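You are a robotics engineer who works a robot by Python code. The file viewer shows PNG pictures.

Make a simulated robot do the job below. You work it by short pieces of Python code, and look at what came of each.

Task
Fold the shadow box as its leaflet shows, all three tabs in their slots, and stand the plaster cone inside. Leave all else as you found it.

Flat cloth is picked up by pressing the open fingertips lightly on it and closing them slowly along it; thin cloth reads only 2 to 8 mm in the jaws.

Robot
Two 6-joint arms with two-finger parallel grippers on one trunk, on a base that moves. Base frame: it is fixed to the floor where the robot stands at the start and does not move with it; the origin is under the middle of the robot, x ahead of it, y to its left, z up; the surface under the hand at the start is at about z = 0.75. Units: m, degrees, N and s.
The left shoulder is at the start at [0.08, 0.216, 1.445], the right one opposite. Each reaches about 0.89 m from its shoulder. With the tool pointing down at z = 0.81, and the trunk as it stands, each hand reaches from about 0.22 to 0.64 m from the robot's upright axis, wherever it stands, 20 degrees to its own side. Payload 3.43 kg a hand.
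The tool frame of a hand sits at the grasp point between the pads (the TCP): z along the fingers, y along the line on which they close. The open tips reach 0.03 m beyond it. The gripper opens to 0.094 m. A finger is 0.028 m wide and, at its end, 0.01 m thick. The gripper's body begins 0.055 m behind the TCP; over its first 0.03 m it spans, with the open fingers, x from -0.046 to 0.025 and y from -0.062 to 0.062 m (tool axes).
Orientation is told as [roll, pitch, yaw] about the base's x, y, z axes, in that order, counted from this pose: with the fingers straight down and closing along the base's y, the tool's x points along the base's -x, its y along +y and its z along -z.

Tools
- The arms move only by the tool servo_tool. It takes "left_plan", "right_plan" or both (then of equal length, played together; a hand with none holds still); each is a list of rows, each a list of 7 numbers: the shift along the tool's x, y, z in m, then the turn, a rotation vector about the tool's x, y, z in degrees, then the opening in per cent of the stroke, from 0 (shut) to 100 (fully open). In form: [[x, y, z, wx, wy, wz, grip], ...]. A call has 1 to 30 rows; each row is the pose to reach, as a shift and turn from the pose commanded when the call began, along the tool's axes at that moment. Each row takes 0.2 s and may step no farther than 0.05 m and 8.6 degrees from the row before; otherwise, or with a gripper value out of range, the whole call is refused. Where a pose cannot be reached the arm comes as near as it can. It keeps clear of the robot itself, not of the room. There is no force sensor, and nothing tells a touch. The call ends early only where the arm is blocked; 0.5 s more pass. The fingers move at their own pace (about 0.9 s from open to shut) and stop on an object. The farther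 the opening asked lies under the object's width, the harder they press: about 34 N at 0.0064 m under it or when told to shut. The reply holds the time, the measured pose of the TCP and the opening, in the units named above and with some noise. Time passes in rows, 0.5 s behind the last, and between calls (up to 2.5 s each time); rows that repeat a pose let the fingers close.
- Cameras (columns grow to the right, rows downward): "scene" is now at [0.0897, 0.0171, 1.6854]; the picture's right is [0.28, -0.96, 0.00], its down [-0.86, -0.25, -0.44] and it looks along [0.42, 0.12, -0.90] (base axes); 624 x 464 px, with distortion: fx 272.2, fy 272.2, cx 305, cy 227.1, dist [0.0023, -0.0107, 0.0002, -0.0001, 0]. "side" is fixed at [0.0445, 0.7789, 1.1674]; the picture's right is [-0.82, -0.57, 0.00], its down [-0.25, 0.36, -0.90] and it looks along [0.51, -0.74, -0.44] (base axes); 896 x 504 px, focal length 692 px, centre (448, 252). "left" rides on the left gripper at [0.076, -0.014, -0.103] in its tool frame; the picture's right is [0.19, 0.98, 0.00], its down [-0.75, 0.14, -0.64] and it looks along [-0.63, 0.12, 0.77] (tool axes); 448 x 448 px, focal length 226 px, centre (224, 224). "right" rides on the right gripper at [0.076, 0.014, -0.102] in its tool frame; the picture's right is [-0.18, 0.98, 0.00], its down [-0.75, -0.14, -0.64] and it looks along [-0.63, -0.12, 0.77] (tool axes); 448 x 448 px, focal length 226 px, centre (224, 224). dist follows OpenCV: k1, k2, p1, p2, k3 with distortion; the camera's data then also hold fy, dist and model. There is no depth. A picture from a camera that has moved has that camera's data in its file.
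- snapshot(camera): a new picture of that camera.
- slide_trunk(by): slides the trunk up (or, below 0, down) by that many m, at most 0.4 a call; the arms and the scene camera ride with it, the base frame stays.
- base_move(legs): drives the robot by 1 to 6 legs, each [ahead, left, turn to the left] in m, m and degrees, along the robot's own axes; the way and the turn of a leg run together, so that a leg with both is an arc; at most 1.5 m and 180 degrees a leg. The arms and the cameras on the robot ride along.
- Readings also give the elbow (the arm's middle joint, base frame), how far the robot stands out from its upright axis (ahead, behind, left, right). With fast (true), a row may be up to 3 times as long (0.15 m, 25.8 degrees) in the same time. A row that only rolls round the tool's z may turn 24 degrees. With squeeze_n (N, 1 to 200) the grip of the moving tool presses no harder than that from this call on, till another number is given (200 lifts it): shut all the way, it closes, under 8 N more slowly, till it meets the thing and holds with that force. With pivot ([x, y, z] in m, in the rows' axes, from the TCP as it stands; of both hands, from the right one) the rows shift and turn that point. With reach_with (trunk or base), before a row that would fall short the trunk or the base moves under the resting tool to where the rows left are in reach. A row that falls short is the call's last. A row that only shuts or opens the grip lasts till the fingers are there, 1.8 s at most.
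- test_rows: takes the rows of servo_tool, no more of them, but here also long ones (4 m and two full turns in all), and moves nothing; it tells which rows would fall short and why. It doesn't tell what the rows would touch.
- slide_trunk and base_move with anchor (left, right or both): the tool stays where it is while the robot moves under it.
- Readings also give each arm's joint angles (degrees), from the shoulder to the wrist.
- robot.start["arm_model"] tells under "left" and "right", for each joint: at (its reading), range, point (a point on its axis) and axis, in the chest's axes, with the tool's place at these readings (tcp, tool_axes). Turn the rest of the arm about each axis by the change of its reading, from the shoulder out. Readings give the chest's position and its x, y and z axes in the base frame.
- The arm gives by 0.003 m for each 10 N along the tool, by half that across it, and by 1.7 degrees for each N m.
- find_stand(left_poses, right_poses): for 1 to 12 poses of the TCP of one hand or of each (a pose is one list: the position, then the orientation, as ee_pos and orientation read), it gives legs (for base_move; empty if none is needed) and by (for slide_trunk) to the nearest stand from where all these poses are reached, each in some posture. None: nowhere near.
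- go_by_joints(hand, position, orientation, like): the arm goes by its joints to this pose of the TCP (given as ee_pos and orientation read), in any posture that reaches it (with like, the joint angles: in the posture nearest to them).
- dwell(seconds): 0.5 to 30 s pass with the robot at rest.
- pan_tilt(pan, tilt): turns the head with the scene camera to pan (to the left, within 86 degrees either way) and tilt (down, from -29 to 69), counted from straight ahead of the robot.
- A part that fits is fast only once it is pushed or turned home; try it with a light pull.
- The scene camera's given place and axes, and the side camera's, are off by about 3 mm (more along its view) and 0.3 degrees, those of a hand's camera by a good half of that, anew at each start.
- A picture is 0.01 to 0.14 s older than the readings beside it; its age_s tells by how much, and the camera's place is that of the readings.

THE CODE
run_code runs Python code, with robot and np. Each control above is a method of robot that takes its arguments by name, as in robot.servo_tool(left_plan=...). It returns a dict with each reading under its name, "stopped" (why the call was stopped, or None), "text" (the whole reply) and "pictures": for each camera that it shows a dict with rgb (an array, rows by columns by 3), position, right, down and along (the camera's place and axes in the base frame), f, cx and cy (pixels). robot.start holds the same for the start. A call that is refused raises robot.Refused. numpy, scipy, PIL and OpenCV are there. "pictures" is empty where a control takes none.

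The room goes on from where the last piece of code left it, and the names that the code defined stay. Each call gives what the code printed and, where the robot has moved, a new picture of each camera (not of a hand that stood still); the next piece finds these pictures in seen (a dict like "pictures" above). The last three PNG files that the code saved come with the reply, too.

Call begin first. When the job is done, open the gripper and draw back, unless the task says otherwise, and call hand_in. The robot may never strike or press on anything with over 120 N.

Request:
begin()

```text
The code runs in /workdir/runs/start0.
clock: 0.0
left_ee_pos: [0.3949, 0.2905, 0.974]
left_orientation: [0.0, 0.0, 0.0]
left_finger_gap: 0.0941
left_joint angles: [13.5, -2.7, 0.0, 117.4, 0.1, -114.6, -13.4]
left_elbow: [0.0988, 0.2183, 1.08]
right_ee_pos: [0.5243, -0.0806, 0.9096]
right_orientation: [0.0, 0.0, -0.1]
right_finger_gap: 0.0942
right_joint angles: [-16.8, 17.7, 0.0, 79.6, 0.0, -97.3, 16.8]
right_elbow: [0.2196, -0.1741, 1.1099]
trunk travel left (down, up): [-0.776, 0.064]
robot x, y, heading: [-0.0014, -0.0001, 0.2]
stands out: [0.573, 0.332, 0.353, 0.304]
chest position: [0.0007, -0.0003, 1.4445]
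chest axes: [[1.0, 0.0, -0.0002], [0.0, 1.0, 0.0], [0.0002, 0.0, 1.0]]
head pan, tilt: [16.0, 64.1]
at 0 s; pictures: scene, right, left, side
```

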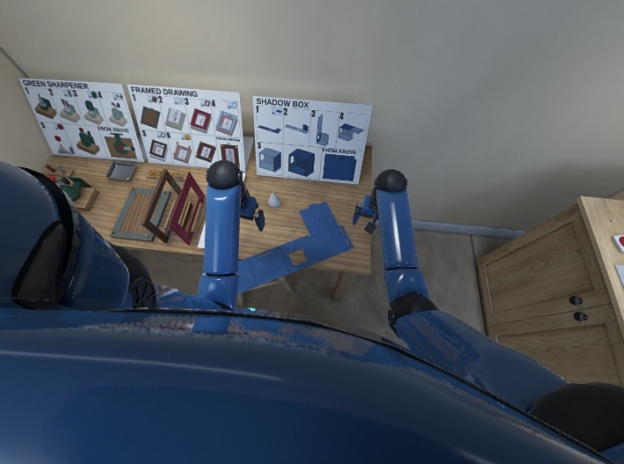

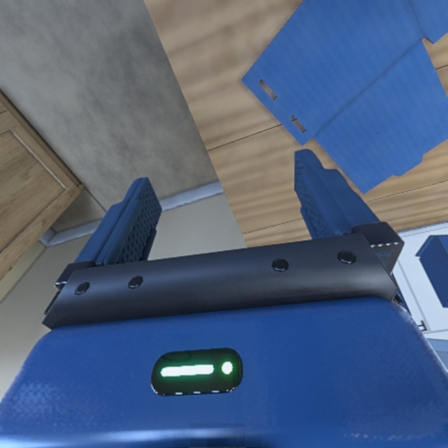

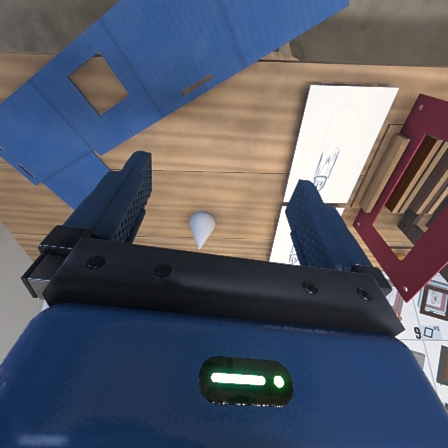

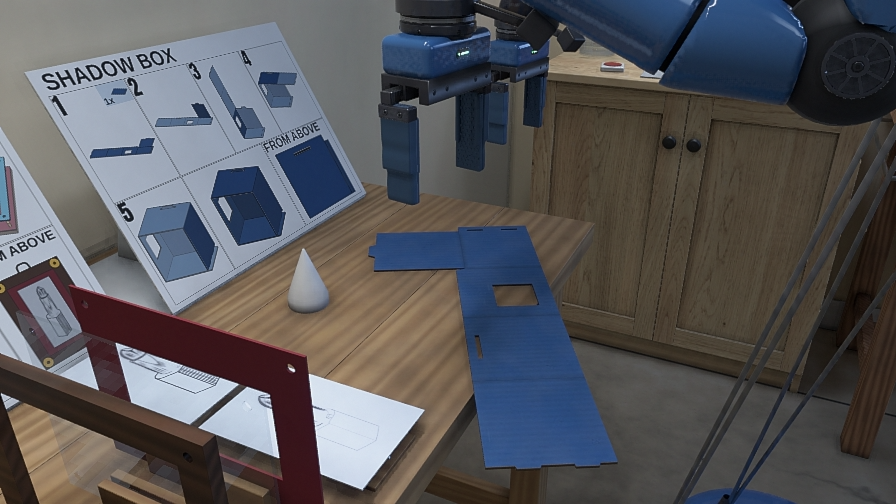

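```python
import numpy as np, cv2, json
from PIL import Image
S=robot.start
print(S.keys())
for k,v in S['pictures'].items():
    print(k,{a:(b if a!='rgb' else b.shape) for a,b in v.items()})
print(json.dumps(S['arm_model']))
def crop(p,x0,y0,x1,y1,s,name):
    im=Image.fromarray(p['rgb']).crop((x0,y0,x1,y1)).resize((int((x1-x0)*s),int((y1-y0)*s)),Image.LANCZOS); im.save(name)
crop(S['pictures']['side'],20,20,380,320,3.5,'a.png')
crop(S['pictures']['scene'],230,85,390,300,5,'b.png')
crop(S['pictures']['side'],340,200,660,490,3.5,'c.png')
```

```text
dict_keys(['stopped', 'text', 'clock', 'left_ee_pos', 'left_orientation', 'left_finger_gap', 'left_joint angles', 'left_elbow', 'right_ee_pos', 'right_orientation', 'right_finger_gap', 'right_joint angles', 'right_elbow', 'trunk travel left (down, up)', 'robot x, y, heading', 'stands out', 'chest position', 'chest axes', 'head pan, tilt', 'pictures', 'arm_model'])
scene {'position': array([0.0897, 0.0171, 1.6854]), 'right': array([ 0.2759, -0.9612,  0.    ]), 'down': array([-0.8648, -0.2482, -0.4365]), 'along': array([ 0.4196,  0.1204, -0.8997]), 'f': 272.2, 'cx': 305.0, 'cy': 227.1, 'fy': 272.2, 'dist': array([ 0.0023, -0.0107,  0.0002, -0.0001,  0.    ]), 'model': 'radial', 'age_s': 0.049, 'rgb': (464, 624, 3)}
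right {'position': array([ 0.4494, -0.0675,  1.0112]), 'right': array([1.847e-01, 9.828e-01, 4.000e-04]), 'down': array([ 0.7534, -0.1418,  0.6421]), 'along': array([ 0.6312, -0.1182, -0.7666]), 'f': 225.8, 'cx': 224.0, 'cy': 224.0, 'age_s': 0.022, 'rgb': (448, 448, 3)}
left {'position': array([0.3182, 0.2777, 1.0757]), 'right': array([-0.1838,  0.9829, -0.0014]), 'down': array([0.7529, 0.1417, 0.6427]), 'along': array([ 0.632 ,  0.117 , -0.7661]), 'f': 225.8, 'cx': 224.0, 'cy': 224.0, 'age_s': 0.048, 'rgb': (448, 448, 3)}
side {'position': array([0.0445, 0.7789, 1.1674]), 'right': array([-0.82  , -0.5724,  0.    ]), 'down': array([-0.2534,  0.3631, -0.8966]), 'along': array([ 0.5132, -0.7352, -0.4428]), 'f': 692.4, 'cx': 448.0, 'cy': 252.0, 'age_s': 0.03, 'rgb': (504, 896, 3)}
{"left": {"at": [13.45, -2.73, 0.0, 117.38, 0.07, -114.58, -13.37], "range": [[-107.0, 107.0], [-66.0, 124.0], [0.0, 0.0], [2.0, 147.0], [-164.0, 164.0], [-115.0, 115.0], [-172.0, 172.0]], "point": [[0.0797, 0.2156, 0.1021], [0.0797, 0.2156, 0.0002], [0.0747, 0.2144, -0.1084], [0.0989, 0.2202, -0.3636], [0.2038, 0.2452, -0.3548], [0.3946, 0.2909, -0.2647], [0.3947, 0.2909, -0.3347]], "axis": [[-0.0002, 0.0, 1.0], [0.2327, -0.9726, 0.0], [0.0, 0.0, 0.0], [0.2327, -0.9726, 0.0], [-0.8839, -0.2115, -0.4172], [0.2322, -0.9727, 0.0012], [-0.0015, 0.0009, 1.0]], "slides": [false, false, false, false, false, false, false], "tcp": [0.3949, 0.2907, -0.4697], "tool_axes": [[-1.0, -0.0009, -0.0015], [-0.0009, 1.0, -0.0009], [0.0015, -0.0009, -1.0]]}, "right": {"at": [-16.82, 17.66, 0.0, 79.65, 0.0, -97.31, 16.81], "range": [[-107.0, 107.0], [-66.0, 124.0], [0.0, 0.0], [2.0, 147.0], [-164.0, 164.0], [-115.0, 115.0], [-172.0, 172.0]], "point": [[0.0797, -0.2157, 0.1021], [0.0797, -0.2157, 0.0002], [0.1113, -0.2061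, -0.1034], [0.2188, -0.1737, -0.3339], [0.3198, -0.1431, -0.3576], [0.5248, -0.0812, -0.3301], [0.5248, -0.0812, -0.4001]], "axis": [[0.0002, 0.0, -1.0], [0.2893, -0.9572, 0.0], [0.0, 0.0, 0.0], [0.2893, -0.9572, 0.0], [0.9494, 0.287, 0.1274], [0.2893, -0.9572, 0.0001], [0.0002, 0.0, -1.0]], "slides": [false, false, false, false, false, false, false], "tcp": [0.5248, -0.0812, -0.5351], "tool_axes": [[-1.0, 0.0, -0.0002], [0.0, 1.0, 0.0], [0.0002, 0.0, -1.0]]}}
at 0 s; pictures: a.png, b.png, c.png
```

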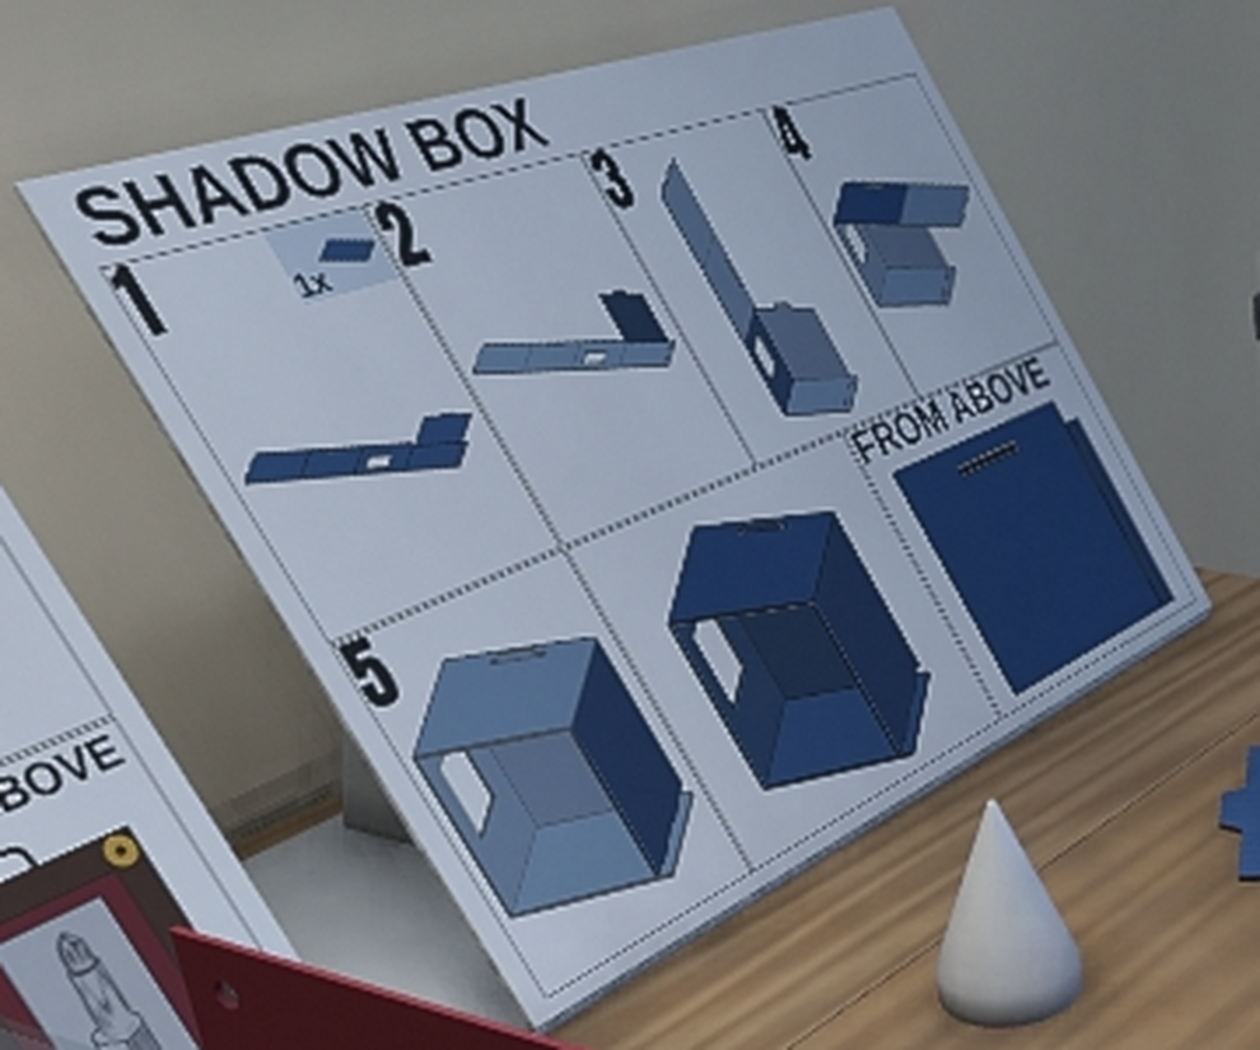

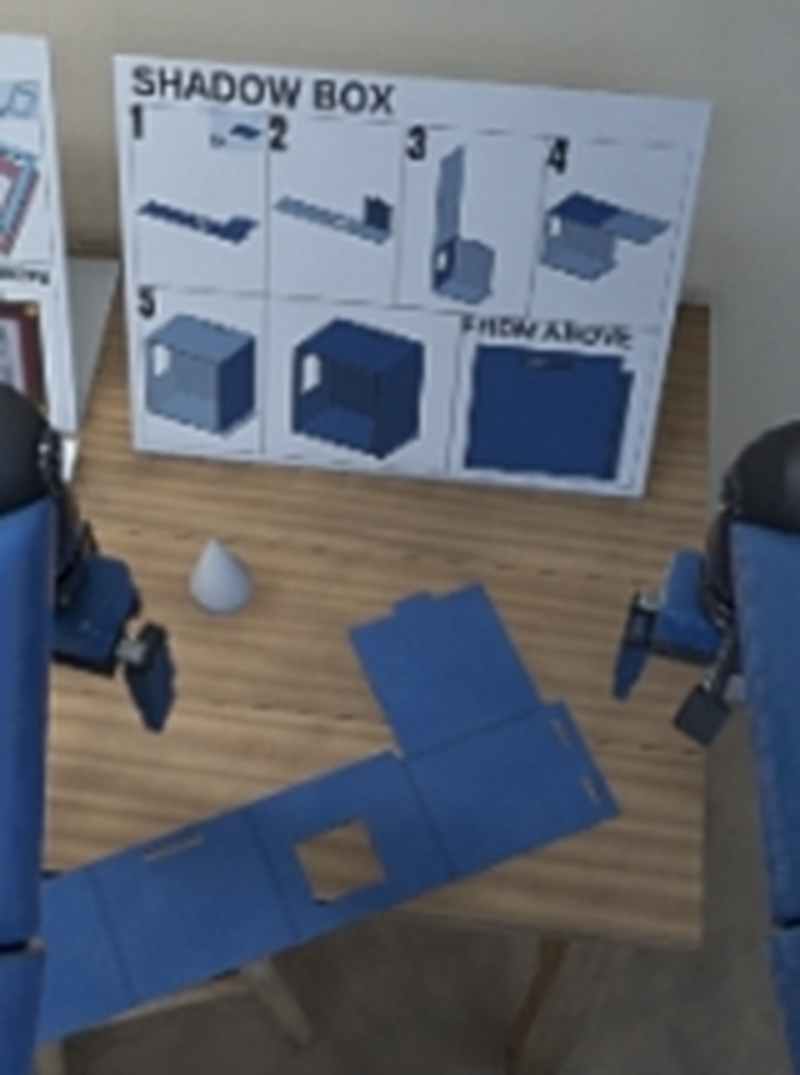

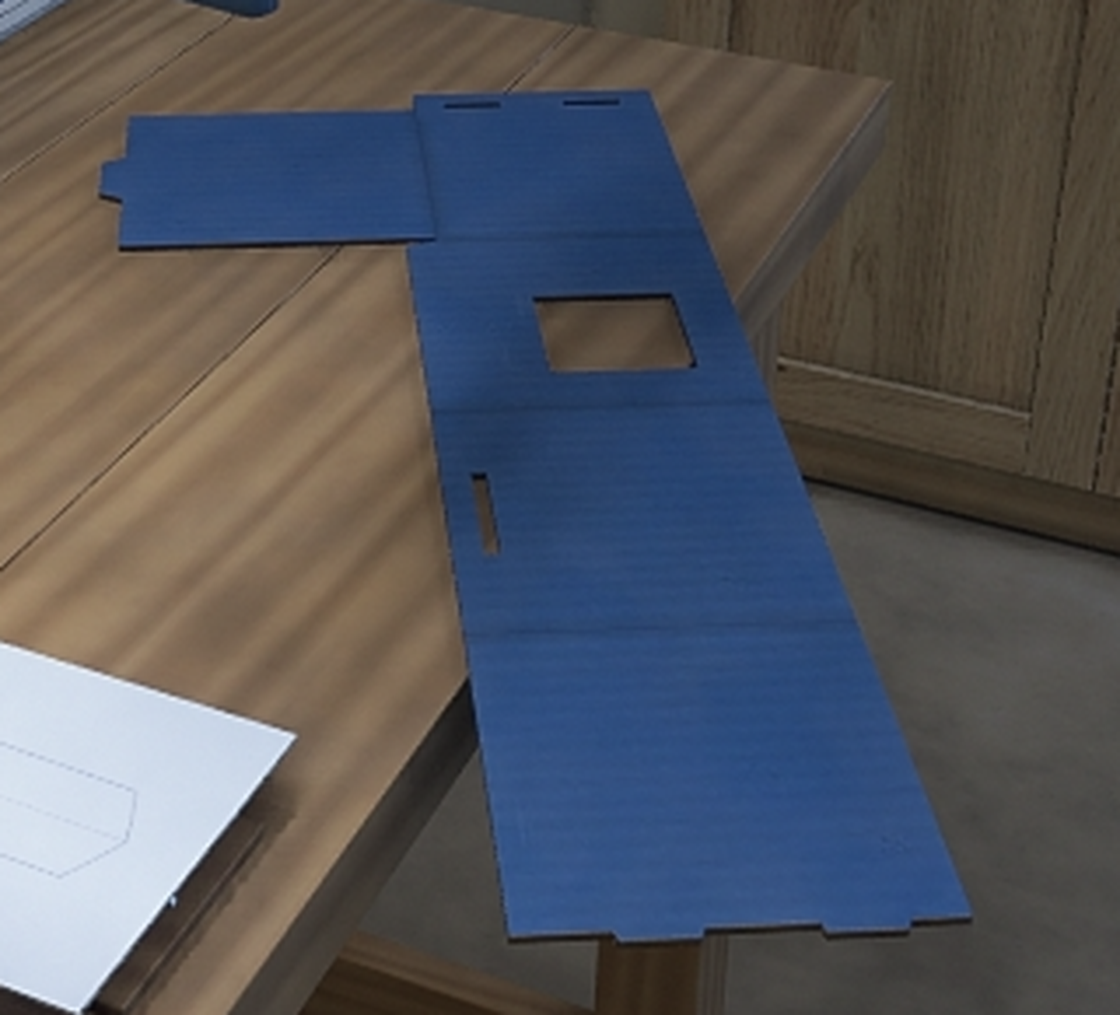

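```python
from scipy.spatial.transform import Rotation as Rot
def ray(p,u,v):
    if 'dist' in p:
        K=np.array([[p['f'],0,p['cx']],[0,p.get('fy',p['f']),p['cy']],[0,0,1]])
        x,y=cv2.undistortPoints(np.array([[[u,v]]],float),K,np.array(p['dist']))[0,0]
    else:
        x=(u-p['cx'])/p['f']; y=(v-p['cy'])/p['f']
    d=np.array(p['along'])+x*np.array(p['right'])+y*np.array(p['down'])
    return np.array(p['position'],float),d/np.linalg.norm(d)
def onz(p,u,v,z):
    o,d=ray(p,u,v); return o+d*(z-o[2])/d[2]
def proj(p,P):
    P=np.atleast_2d(np.array(P,float))-p['position']
    X=P@p['right'];Y=P@p['down'];Z=P@p['along']
    x=X/Z;y=Y/Z
    if 'dist' in p:
        k1,k2,p1,p2,k3=p['dist'];r2=x*x+y*y
        f=1+k1*r2+k2*r2*r2+k3*r2**3
        x,y=x*f+2*p1*x*y+p2*(r2+2*x*x),y*f+p1*(r2+2*y*y)+2*p2*x*y
    return np.stack([p['cx']+p['f']*x,p['cy']+p['f']*y],1)
def tri(*obs):
    A=np.zeros((3,3));b=np.zeros(3);rs=[]
    for p,u,v in obs:
        o,d=ray(p,u,v);M=np.eye(3)-np.outer(d,d);A+=M;b+=M@o;rs.append((o,M))
    P=np.linalg.solve(A,b)
    return P,[float(np.linalg.norm(M@(P-o))) for o,M in rs]
np.set_printoptions(precision=4,suppress=True)
P0=S['pictures']
sd=P0['side']
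def c2(x,y): return (340+x/3.5,200+y/3.5)
pts={'floor far right':(415,95),'floor near right':(650,91),'crease1 near':(709,235),'crease1 far':(436,240),'back R':(130,116),'back L':(120,247),'crease2 far':(432,410),'crease2 near':(774,400),'crease3 far':(466,633),'crease3 near':(857,621),'end far':(510,937),'end near':(971,916),'table corner':(889,82),'tab tip':(100,180)}
for k,v in pts.items(): print(k,onz(sd,*c2(*v),0.753))
print(tri((sd,*c2(650,91)),(P0['right'],241,80),(P0['scene'],230+620/5,85+812/5)))
print(tri((sd,304,248),(P0['left'],199,250),(P0['scene'],230+215/5,85+538/5)))
print(tri((sd,*c2(533,297)),(P0['left'],100,116)))
crop(P0['left'],0,0,448,448,2.5,'a.png')
crop(P0['right'],200,0,448,248,4,'b.png')
```

```text
floor far right [0.559  0.0149 0.753 ]
floor near right [ 0.4807 -0.0446  0.753 ]
crease1 near [0.3991 0.0571 0.753 ]
crease1 far [0.4797 0.1182 0.753 ]
back R [0.6428 0.0989 0.753 ]
back L [0.5715 0.189  0.753 ]
crease2 far [0.4148 0.2178 0.753 ]
crease2 near [0.3267 0.1487 0.753 ]
crease3 far [0.341 0.311 0.753]
crease3 near [0.2535 0.2431 0.753 ]
end far [0.2681 0.404  0.753 ]
end near [0.1813 0.335  0.753 ]
table corner [ 0.4027 -0.1104  0.753 ]
tab tip [0.614 0.151 0.753]
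(array([ 0.4894, -0.0559,  0.749 ]), [0.003192368138452058, 0.0035446666466941923, 0.006503916696882076])
(array([0.5944, 0.2866, 0.8191]), [0.0032789011355170198, 0.0015187646266674852, 0.004505534755181846])
(array([0.4317, 0.1281, 0.7488]), [0.0001582251483994186, 0.00015822514839948778])
at 0 s; pictures: a.png, b.png
```

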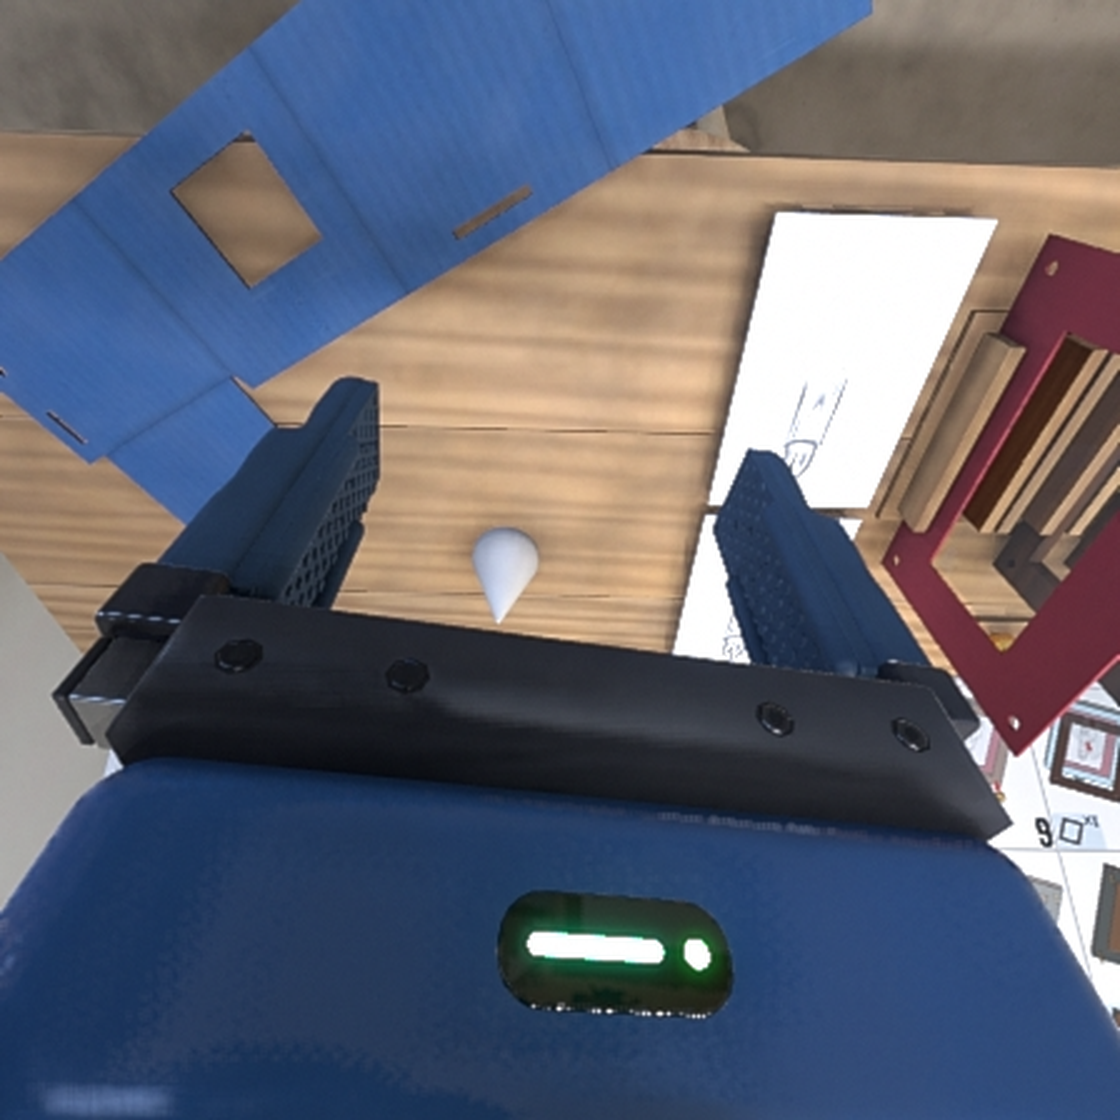

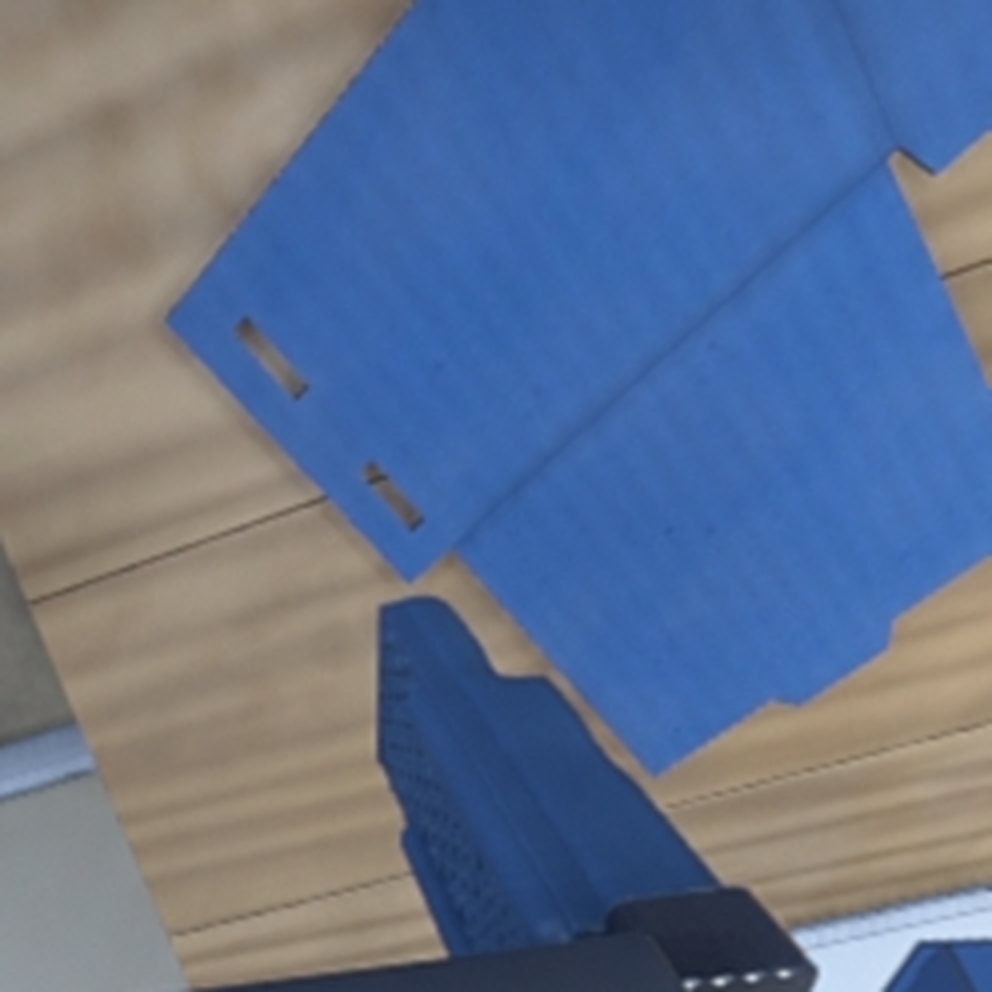

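```python
R0=np.diag([-1.,1,-1])
def o2R(o): return Rot.from_euler('xyz',o,degrees=True).as_matrix()@R0
def R2o(R): return Rot.from_matrix(R@R0).as_euler('xyz',degrees=True)
def Rax(ax,deg):
    ax=np.array(ax,float); return Rot.from_rotvec(ax/np.linalg.norm(ax)*np.radians(deg)).as_matrix()
def unit(a): a=np.array(a,float); return a/np.linalg.norm(a)
def Rzy(z,y):
    z=unit(z); y=np.array(y,float); y=unit(y-z*(y@z)); return np.stack([np.cross(y,z),y,z],1)
def Rzx(z,x):
    z=unit(z); x=np.array(x,float); x=unit(x-z*(x@z)); return np.stack([x,np.cross(z,x),z],1)
CMD={}; GR={'left':100.,'right':100.}; LAST=S
def meas(h,r=None):
    r=r or LAST; return np.array(r[h+'_ee_pos'],float),o2R(r[h+'_orientation'])
def sync(h,r=None): CMD[h]=meas(h,r)
sync('left');sync('right')
def interp(p0,Ra,g0,wps,step,ang):
    out=[]
    for w in wps:
        p1=np.array(w[0],float) if w[0] is not None else p0
        Rb=w[1] if w[1] is not None else Ra
        g1=w[2] if len(w)>2 and w[2] is not None else g0
        rv=Rot.from_matrix(Ra.T@Rb).as_rotvec()
        n=max(1,int(np.ceil(np.linalg.norm(p1-p0)/step-1e-6)),int(np.ceil(np.degrees(np.linalg.norm(rv))/ang-1e-6)))
        for i in range(1,n+1):
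            out.append((p0+(p1-p0)*i/n,Ra@Rot.from_rotvec(rv*i/n).as_matrix(),g1))
        p0,Ra,g0=p1,Rb,g1
    return out
def rows(h,poses):
    p,R=CMD[h]
    return [list(map(float,R.T@(q-p)))+list(map(float,np.degrees(Rot.from_matrix(R.T@Q).as_rotvec())))+[float(g)] for q,Q,g in poses]
def status(r=None):
    r=r or LAST
    for h in ('left','right'):
        if h+'_ee_pos' in r:
            p,R=meas(h,r)
            print(h,p,np.round(r[h+'_orientation'],1),'gap',r[h+'_finger_gap'],'err mm',np.round((p-CMD[h][0])*1000,1),'deg',round(np.degrees(Rot.from_matrix(R@CMD[h][1].T).magnitude()),1),'q',r[h+'_joint angles'])
def upd(r):
    global LAST
    L=dict(LAST); L.update(r); LAST=L
def move(left=None,right=None,step=0.03,ang=7,quiet=False,**kw):
    pl={}
    for h,w in (('left',left),('right',right)):
        if w is not None: pl[h]=interp(*CMD[h],GR[h],w,step,ang)
    n=max(len(v) for v in pl.values())
    for h in pl: pl[h]+= [pl[h][-1]]*(n-len(pl[h]))
    for i in range(0,n,30):
        a={h+'_plan':rows(h,pl[h][i:i+30]) for h in pl}
        r=robot.servo_tool(**a,**kw); upd(r)
        for h in pl:
            q,Q,g=pl[h][i:i+30][-1]; CMD[h]=(q,Q); GR[h]=g
        if r['stopped'] or 'short' in r['text']:
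            print('STOP',r['stopped'],r['text']); 
            for h in pl: sync(h)
            status(); raise RuntimeError('stopped')
    if not quiet: status()
    return r
def test(left=None,right=None):
    a={}
    for h,w in (('left',left),('right',right)):
        if w is not None: a[h+'_plan']=rows(h,interp(*CMD[h],GR[h],w,9,170))
    r=robot.test_rows(**a); print(r['text']); return r
def snap(c): 
    r=robot.snapshot(camera=c); return r['pictures'][c]
def save(p,name,s=2,box=None):
    h,w=p['rgb'].shape[:2]
    crop(p,*(box or (0,0,w,h)),s,name)
r=move(left=[([0.45,0.20,0.95],o2R([0,0,0]))],right=[([0.58,-0.02,0.93],o2R([0,0,30]))])
print(r['text'])
V1={c:snap(c) for c in ('left','right')}
save(V1['left'],'a.png',2.5);save(V1['right'],'b.png',2.5)
```

```text
left [0.4508 0.1989 0.9485] [0.1 0.  0.1] gap 0.0941 err mm [ 0.8 -1.1 -1.5] deg 0.1 q [-2.6, 3.4, 0.0, 105.8, 0.0, -109.1, 2.7]
right [ 0.5796 -0.0187  0.931 ] [-0.3 -0.2 30.1] gap 0.0942 err mm [-0.4  1.3  1. ] deg 0.4 q [-21.6, 30.6, 0.0, 63.0, -0.2, -93.4, -8.6]
clock: 1.6
left_ee_pos: [0.4508, 0.1989, 0.9485]
left_orientation: [0.1, 0.0, 0.1]
left_finger_gap: 0.0941
left_joint angles: [-2.6, 3.4, 0.0, 105.8, 0.0, -109.1, 2.7]
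left_elbow: [0.14, 0.2117, 1.0847]
right_ee_pos: [0.5796, -0.0187, 0.931]
right_orientation: [-0.3, -0.2, 30.1]
right_finger_gap: 0.0942
right_joint angles: [-21.6, 30.6, 0.0, 63.0, -0.2, -93.4, -8.6]
right_elbow: [0.2797, -0.1325, 1.1509]
left joints allow a turn about the tool's z of: [170.0, -170.0]
right joints allow a turn about the tool's z of: [180.0, -160.0]
trunk travel left (down, up): [-0.776, 0.064]
robot x, y, heading: [-0.0014, -0.0001, 0.2]
stands out: [0.628, 0.332, 0.305, 0.306]
chest position: [-0.0005, -0.0, 1.4442]
chest axes: [[1.0, 0.0, 0.0003], [0.0, 1.0, 0.0], [-0.0003, 0.0, 1.0]]
head pan, tilt: [16.0, 64.1]
at 2 s; pictures: scene, right, left, side, a.png, b.png
```

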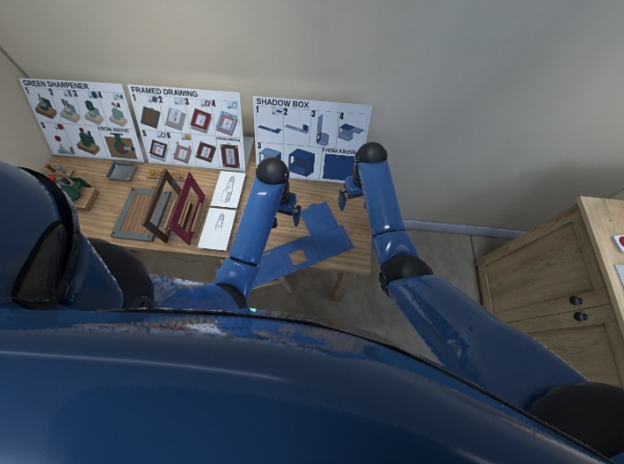

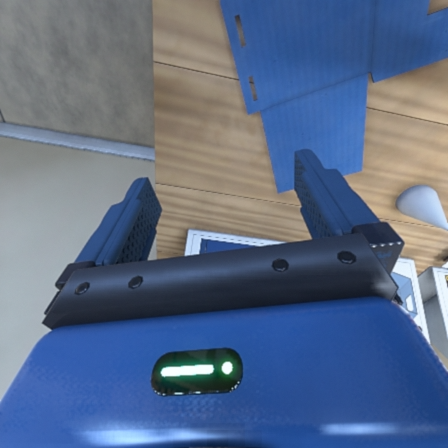

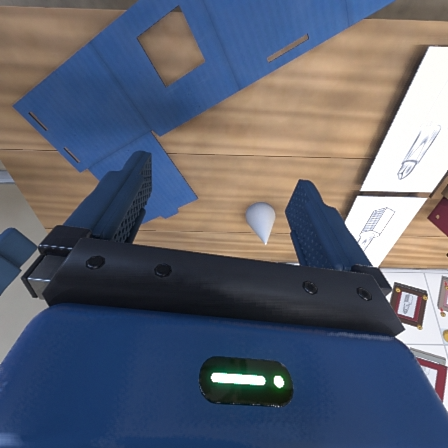

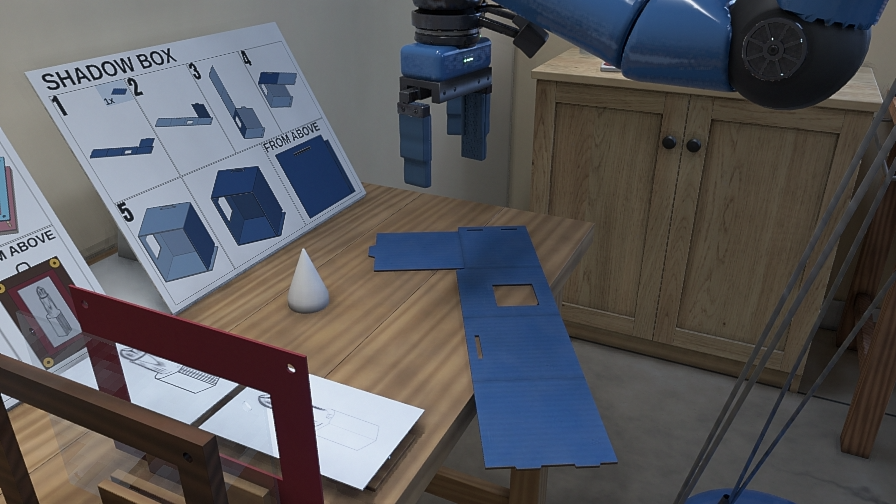

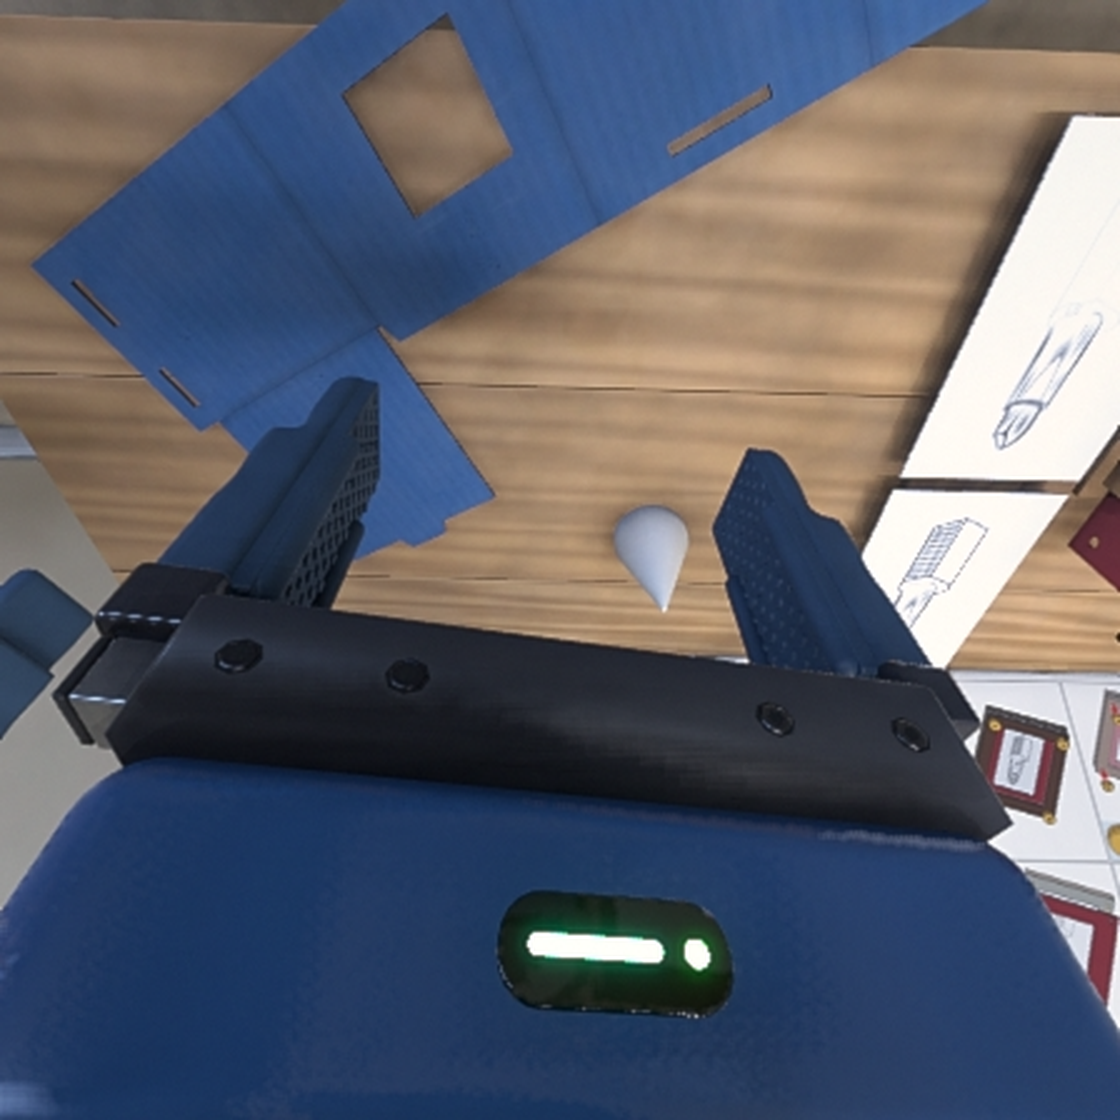

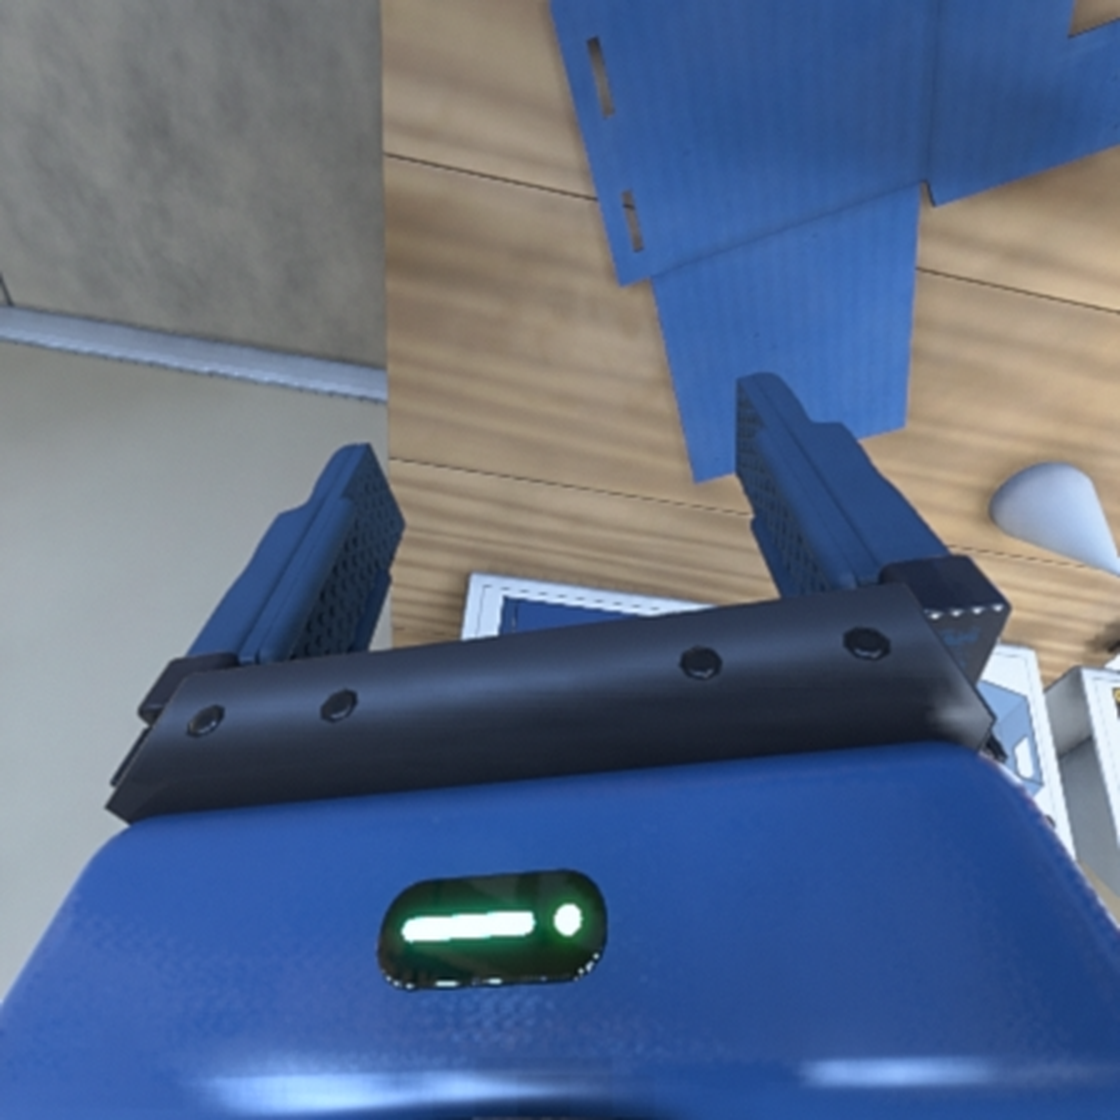

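```python
r=robot.snapshot(camera='left'); print(r.keys()); print(r['text'])
def avgsync(n=8,hands=('left','right')):
    acc={h:[] for h in hands}
    for i in range(n):
        r=robot.dwell(seconds=0.5); upd(r)
        for h in hands: acc[h].append(meas(h,r))
    out={}
    for h in hands:
        p=np.mean([a[0] for a in acc[h]],0); R=Rot.from_matrix([a[1] for a in acc[h]]).mean().as_matrix()
        out[h]=(p,R); print(h,'avg-cmd mm',(p-CMD[h][0])*1000,'sd',np.std([a[0] for a in acc[h]],0)*1000,'rot',np.degrees(Rot.from_matrix(R@CMD[h][1].T).as_rotvec()))
    return out
o=avgsync(12)
for h in o: CMD[h]=o[h]
move(right=[([0.50,-0.22,0.95],o2R([0,0,0]))])
VL=[]
for p,yaw in [([0.52,0.10,0.86],0),([0.50,0.02,0.86],0),([0.58,0.12,0.86],0),([0.44,0.17,0.86],0),([0.40,0.27,0.88],0)]:
    move(left=[(p,o2R([0,0,yaw]))]); pic=snap('left'); pic['cmd']=CMD['left']; VL.append(pic)
def mosaic(pics,name,s=1.5,cols=3,box=None):
    ims=[Image.fromarray(p['rgb']) for p in pics]
    if box: ims=[i.crop(box) for i in ims]
    ims=[i.resize((int(i.width*s),int(i.height*s)),Image.LANCZOS) for i in ims]
    w=max(i.width for i in ims);h=max(i.height for i in ims)
    M=Image.new('RGB',(w*min(cols,len(ims)),h*((len(ims)+cols-1)//cols)))
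    for k,i in enumerate(ims): M.paste(i,((k%cols)*w,(k//cols)*h))
    M.save(name)
mosaic(VL,'a.png',1.7,2,(0,0,448,260))
```

```text
dict_keys(['stopped', 'text', 'taken', 'pictures'])
taken
left avg-cmd mm [ 1.2167 -1.0583 -1.7333] sd [0.0373 0.064  0.0471] rot [-0.      0.0167  0.1   ]
right avg-cmd mm [-0.5    1.1   -0.175] sd [0.0408 0.0707 0.0433] rot [-0.1595 -0.3233  0.0995]
left [0.4509 0.1985 0.9485] [0.1 0.  0.1] gap 0.0941 err mm [-0.3 -0.4  0.2] deg 0.1 q [-2.6, 3.4, 0.0, 105.8, 0.1, -109.1, 2.7]
right [ 0.5004 -0.2214  0.9526] [0.4 0.2 0.4] gap 0.0942 err mm [ 0.4 -1.4  2.6] deg 0.6 q [0.9, 11.3, 0.0, 96.3, 0.4, -107.7, -1.1]
left [0.5202 0.0999 0.8631] [0.1 0.1 0.1] gap 0.0941 err mm [ 0.2 -0.1  3.1] deg 0.2 q [-14.7, 16.4, 0.0, 73.2, 0.0, -89.6, 14.8]
right [ 0.501  -0.2217  0.9498] [0.3 0.2 0.3] gap 0.0942 err mm [ 1.  -1.7 -0.2] deg 0.5 q [0.9, 11.3, 0.0, 96.2, 0.3, -107.7, -1.1]
left [0.5007 0.0215 0.8602] [0.  0.1 0.1] gap 0.0941 err mm [0.7 1.5 0.2] deg 0.1 q [-24.8, 17.8, 0.0, 70.9, 0.0, -88.7, 24.9]
right [ 0.5013 -0.2209  0.9517] [ 0.2  0.3 -0.3] gap 0.0942 err mm [ 1.3 -0.9  1.7] deg 0.5 q [0.9, 11.4, 0.0, 96.1, 0.2, -107.8, -0.6]
left [0.5801 0.1215 0.8638] [-0.1  0.1  0. ] gap 0.0941 err mm [0.1 1.5 3.8] deg 0.1 q [-10.6, 26.8, 0.0, 57.2, 0.1, -83.9, 10.7]
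right [ 0.5011 -0.2208  0.9518] [ 0.2  0.3 -0.3] gap 0.0942 err mm [ 1.1 -0.8  1.8] deg 0.5 q [0.9, 11.3, 0.0, 96.2, 0.2, -107.8, -0.6]
left [0.4388 0.1719 0.8611] [-0.1  0.   0. ] gap 0.0941 err mm [-1.2  1.9  1.1] deg 0.1 q [-6.9, 0.9, 0.0, 92.8, 0.1, -93.6, 6.9]
right [ 0.5011 -0.2209  0.9518] [ 0.2  0.3 -0.3] gap 0.0942 err mm [ 1.1 -0.9  1.8] deg 0.5 q [0.9, 11.4, 0.0, 96.2, 0.2, -107.8, -0.6]
left [0.4    0.2714 0.8819] [-0.2  0.   0. ] gap 0.0941 err mm [0.  1.4 1.9] deg 0.2 q [10.1, -5.0, 0.0, 103.0, 0.2, -97.9, -10.0]
right [ 0.5008 -0.2206  0.952 ] [ 0.2  0.2 -0.3] gap 0.0942 err mm [ 0.8 -0.6  2. ] deg 0.4 q [0.9, 11.4, 0.0, 96.2, 0.2, -107.8, -0.6]
at 17 s; pictures: scene, right, left, side, a.png
```

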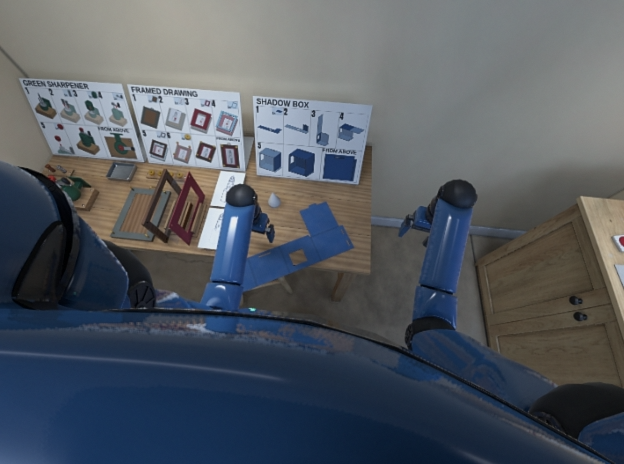

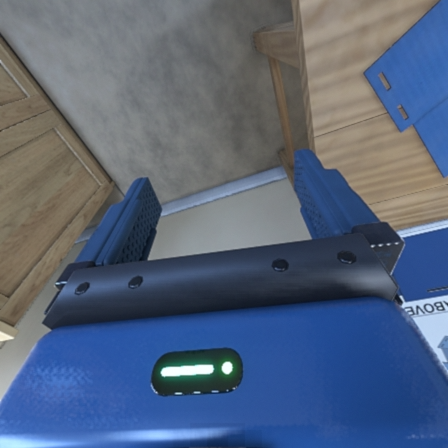

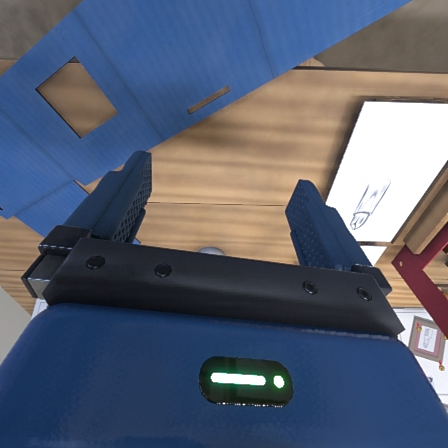

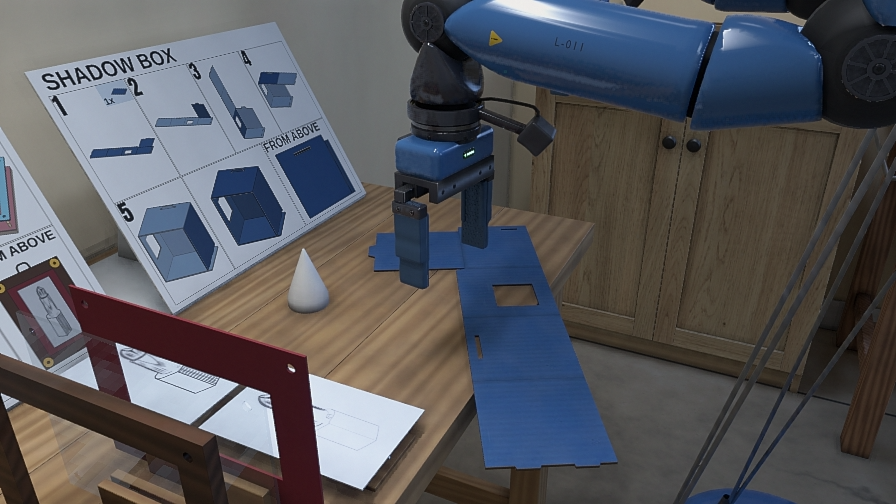

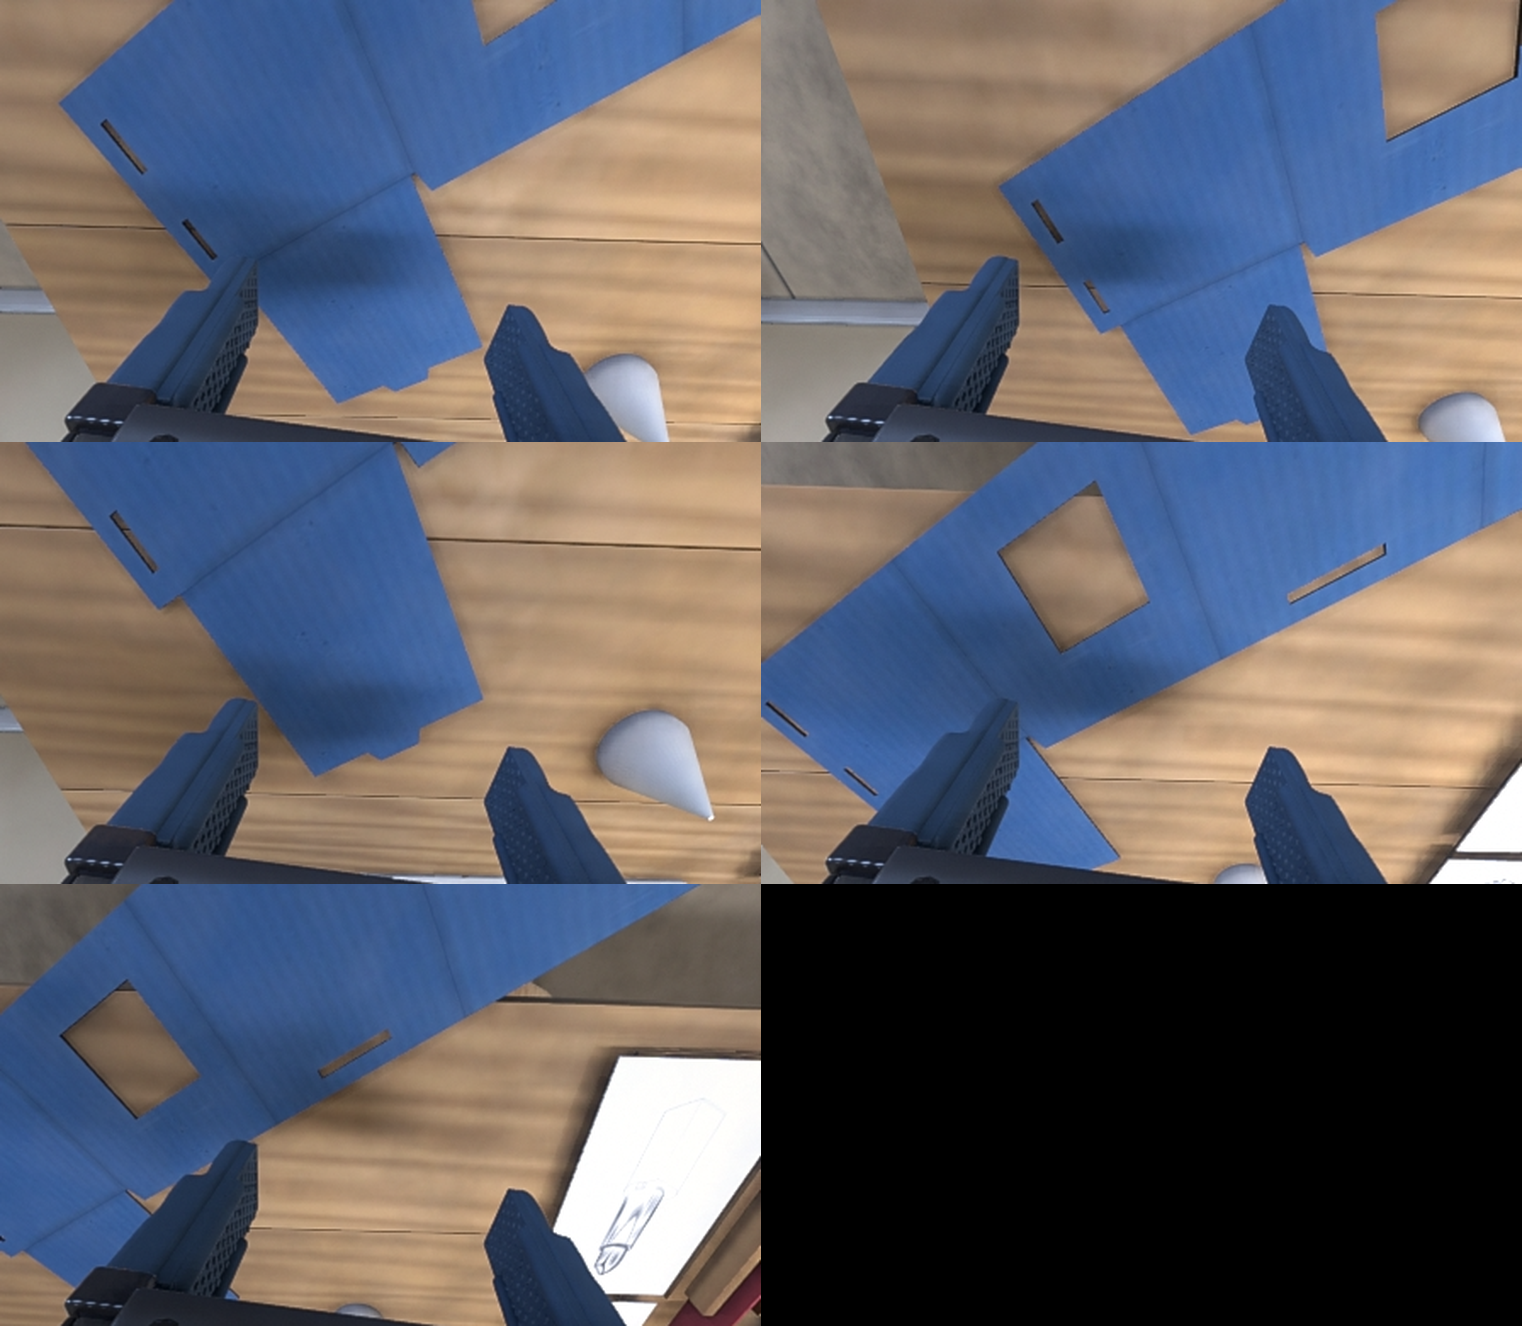

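```python
def m(k,x,y): return (VL[k],(x-761*(k%2))/1.7-0.2,(y-442*(k//2))/1.7-0.2)
for n,ob in {'floor nr':[m(0,59,103),m(1,1000,187)],'floor fr':[m(1,1102,334),m(2,161,609)],'wallfar':[m(0,432,190),m(1,1315,257),m(2,418,467),m(3,1044,748),m(4,145,1199)],'backL':[m(0,481,346),m(2,483,698),m(3,1120,857)],'backR':[m(0,339,403),m(1,1192,434),m(2,316,776)],'win':[m(0,484,46),m(1,1388,141),m(3,1060,653),m(4,136,1119)]}.items():
    P,e=tri(*ob); print(n,P,np.round(np.array(e)*1000,1))
def rect(p,O,U,V,ur,vr,res=0.0004,grid=0.01):
    us=np.arange(ur[0],ur[1],res);vs=np.arange(vr[1],vr[0],-res)
    uu,vv=np.meshgrid(us,vs)
    P=np.array(O)+uu[...,None]*np.array(U)+vv[...,None]*np.array(V)
    q=proj(p,P.reshape(-1,3)).reshape(uu.shape+(2,)).astype(np.float32)
    im=cv2.remap(np.ascontiguousarray(p['rgb']),q[...,0],q[...,1],cv2.INTER_CUBIC)
    if grid:
        for u in np.arange(np.ceil(ur[0]/grid),ur[1]/grid)*grid:
            x=int(round((u-ur[0])/res)); cv2.line(im,(x,0),(x,10),(255,255,0),1)
            if round(u/grid)%2==0: cv2.putText(im,'%d'%round(u*1000),(x-10,22),0,0.35,(255,255,0))
            for v in np.arange(np.ceil(vr[0]/grid),vr[1]/grid)*grid:
                y=int(round((vr[1]-v)/res)); cv2.circle(im,(x,y),1,(255,255,0),-1)
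        for v in np.arange(np.ceil(vr[0]/grid),vr[1]/grid)*grid:
            y=int(round((vr[1]-v)/res)); cv2.putText(im,'%d'%round(v*1000),(0,y+4),0,0.35,(255,255,0))
    return im
a=np.radians(-52); U=np.array([np.cos(a),np.sin(a),0]); V=np.array([-U[1],U[0],0])
O=np.array([0.405,0.047,0.752])
Image.fromarray(rect(VL[0],O,U,V,(-0.1,0.16),(-0.02,0.24),0.00025)).save('a.png')
Image.fromarray(rect(VL[3],O,U,V,(-0.26,0.14),(-0.02,0.14),0.00028)).save('b.png')
Image.fromarray(rect(sd,O,U,V,(-0.38,0.16),(-0.02,0.24),0.00036)).save('c.png')
```

```text
floor nr [ 0.4857 -0.0534  0.7479] [0.9 0.9]
floor fr [0.5643 0.0086 0.7481] [0.9 0.9]
wallfar [0.4896 0.1217 0.7481] [1.1 1.2 0.6 1.2 0.9]
backL [0.5773 0.182  0.7473] [0.5 1.  0.5]
backR [0.6485 0.0927 0.7472] [0.6 0.5 0.1]
win [0.4312 0.1284 0.749 ] [0.6 0.4 0.7 0.6]
at 17 s; pictures: a.png, b.png, c.png
```

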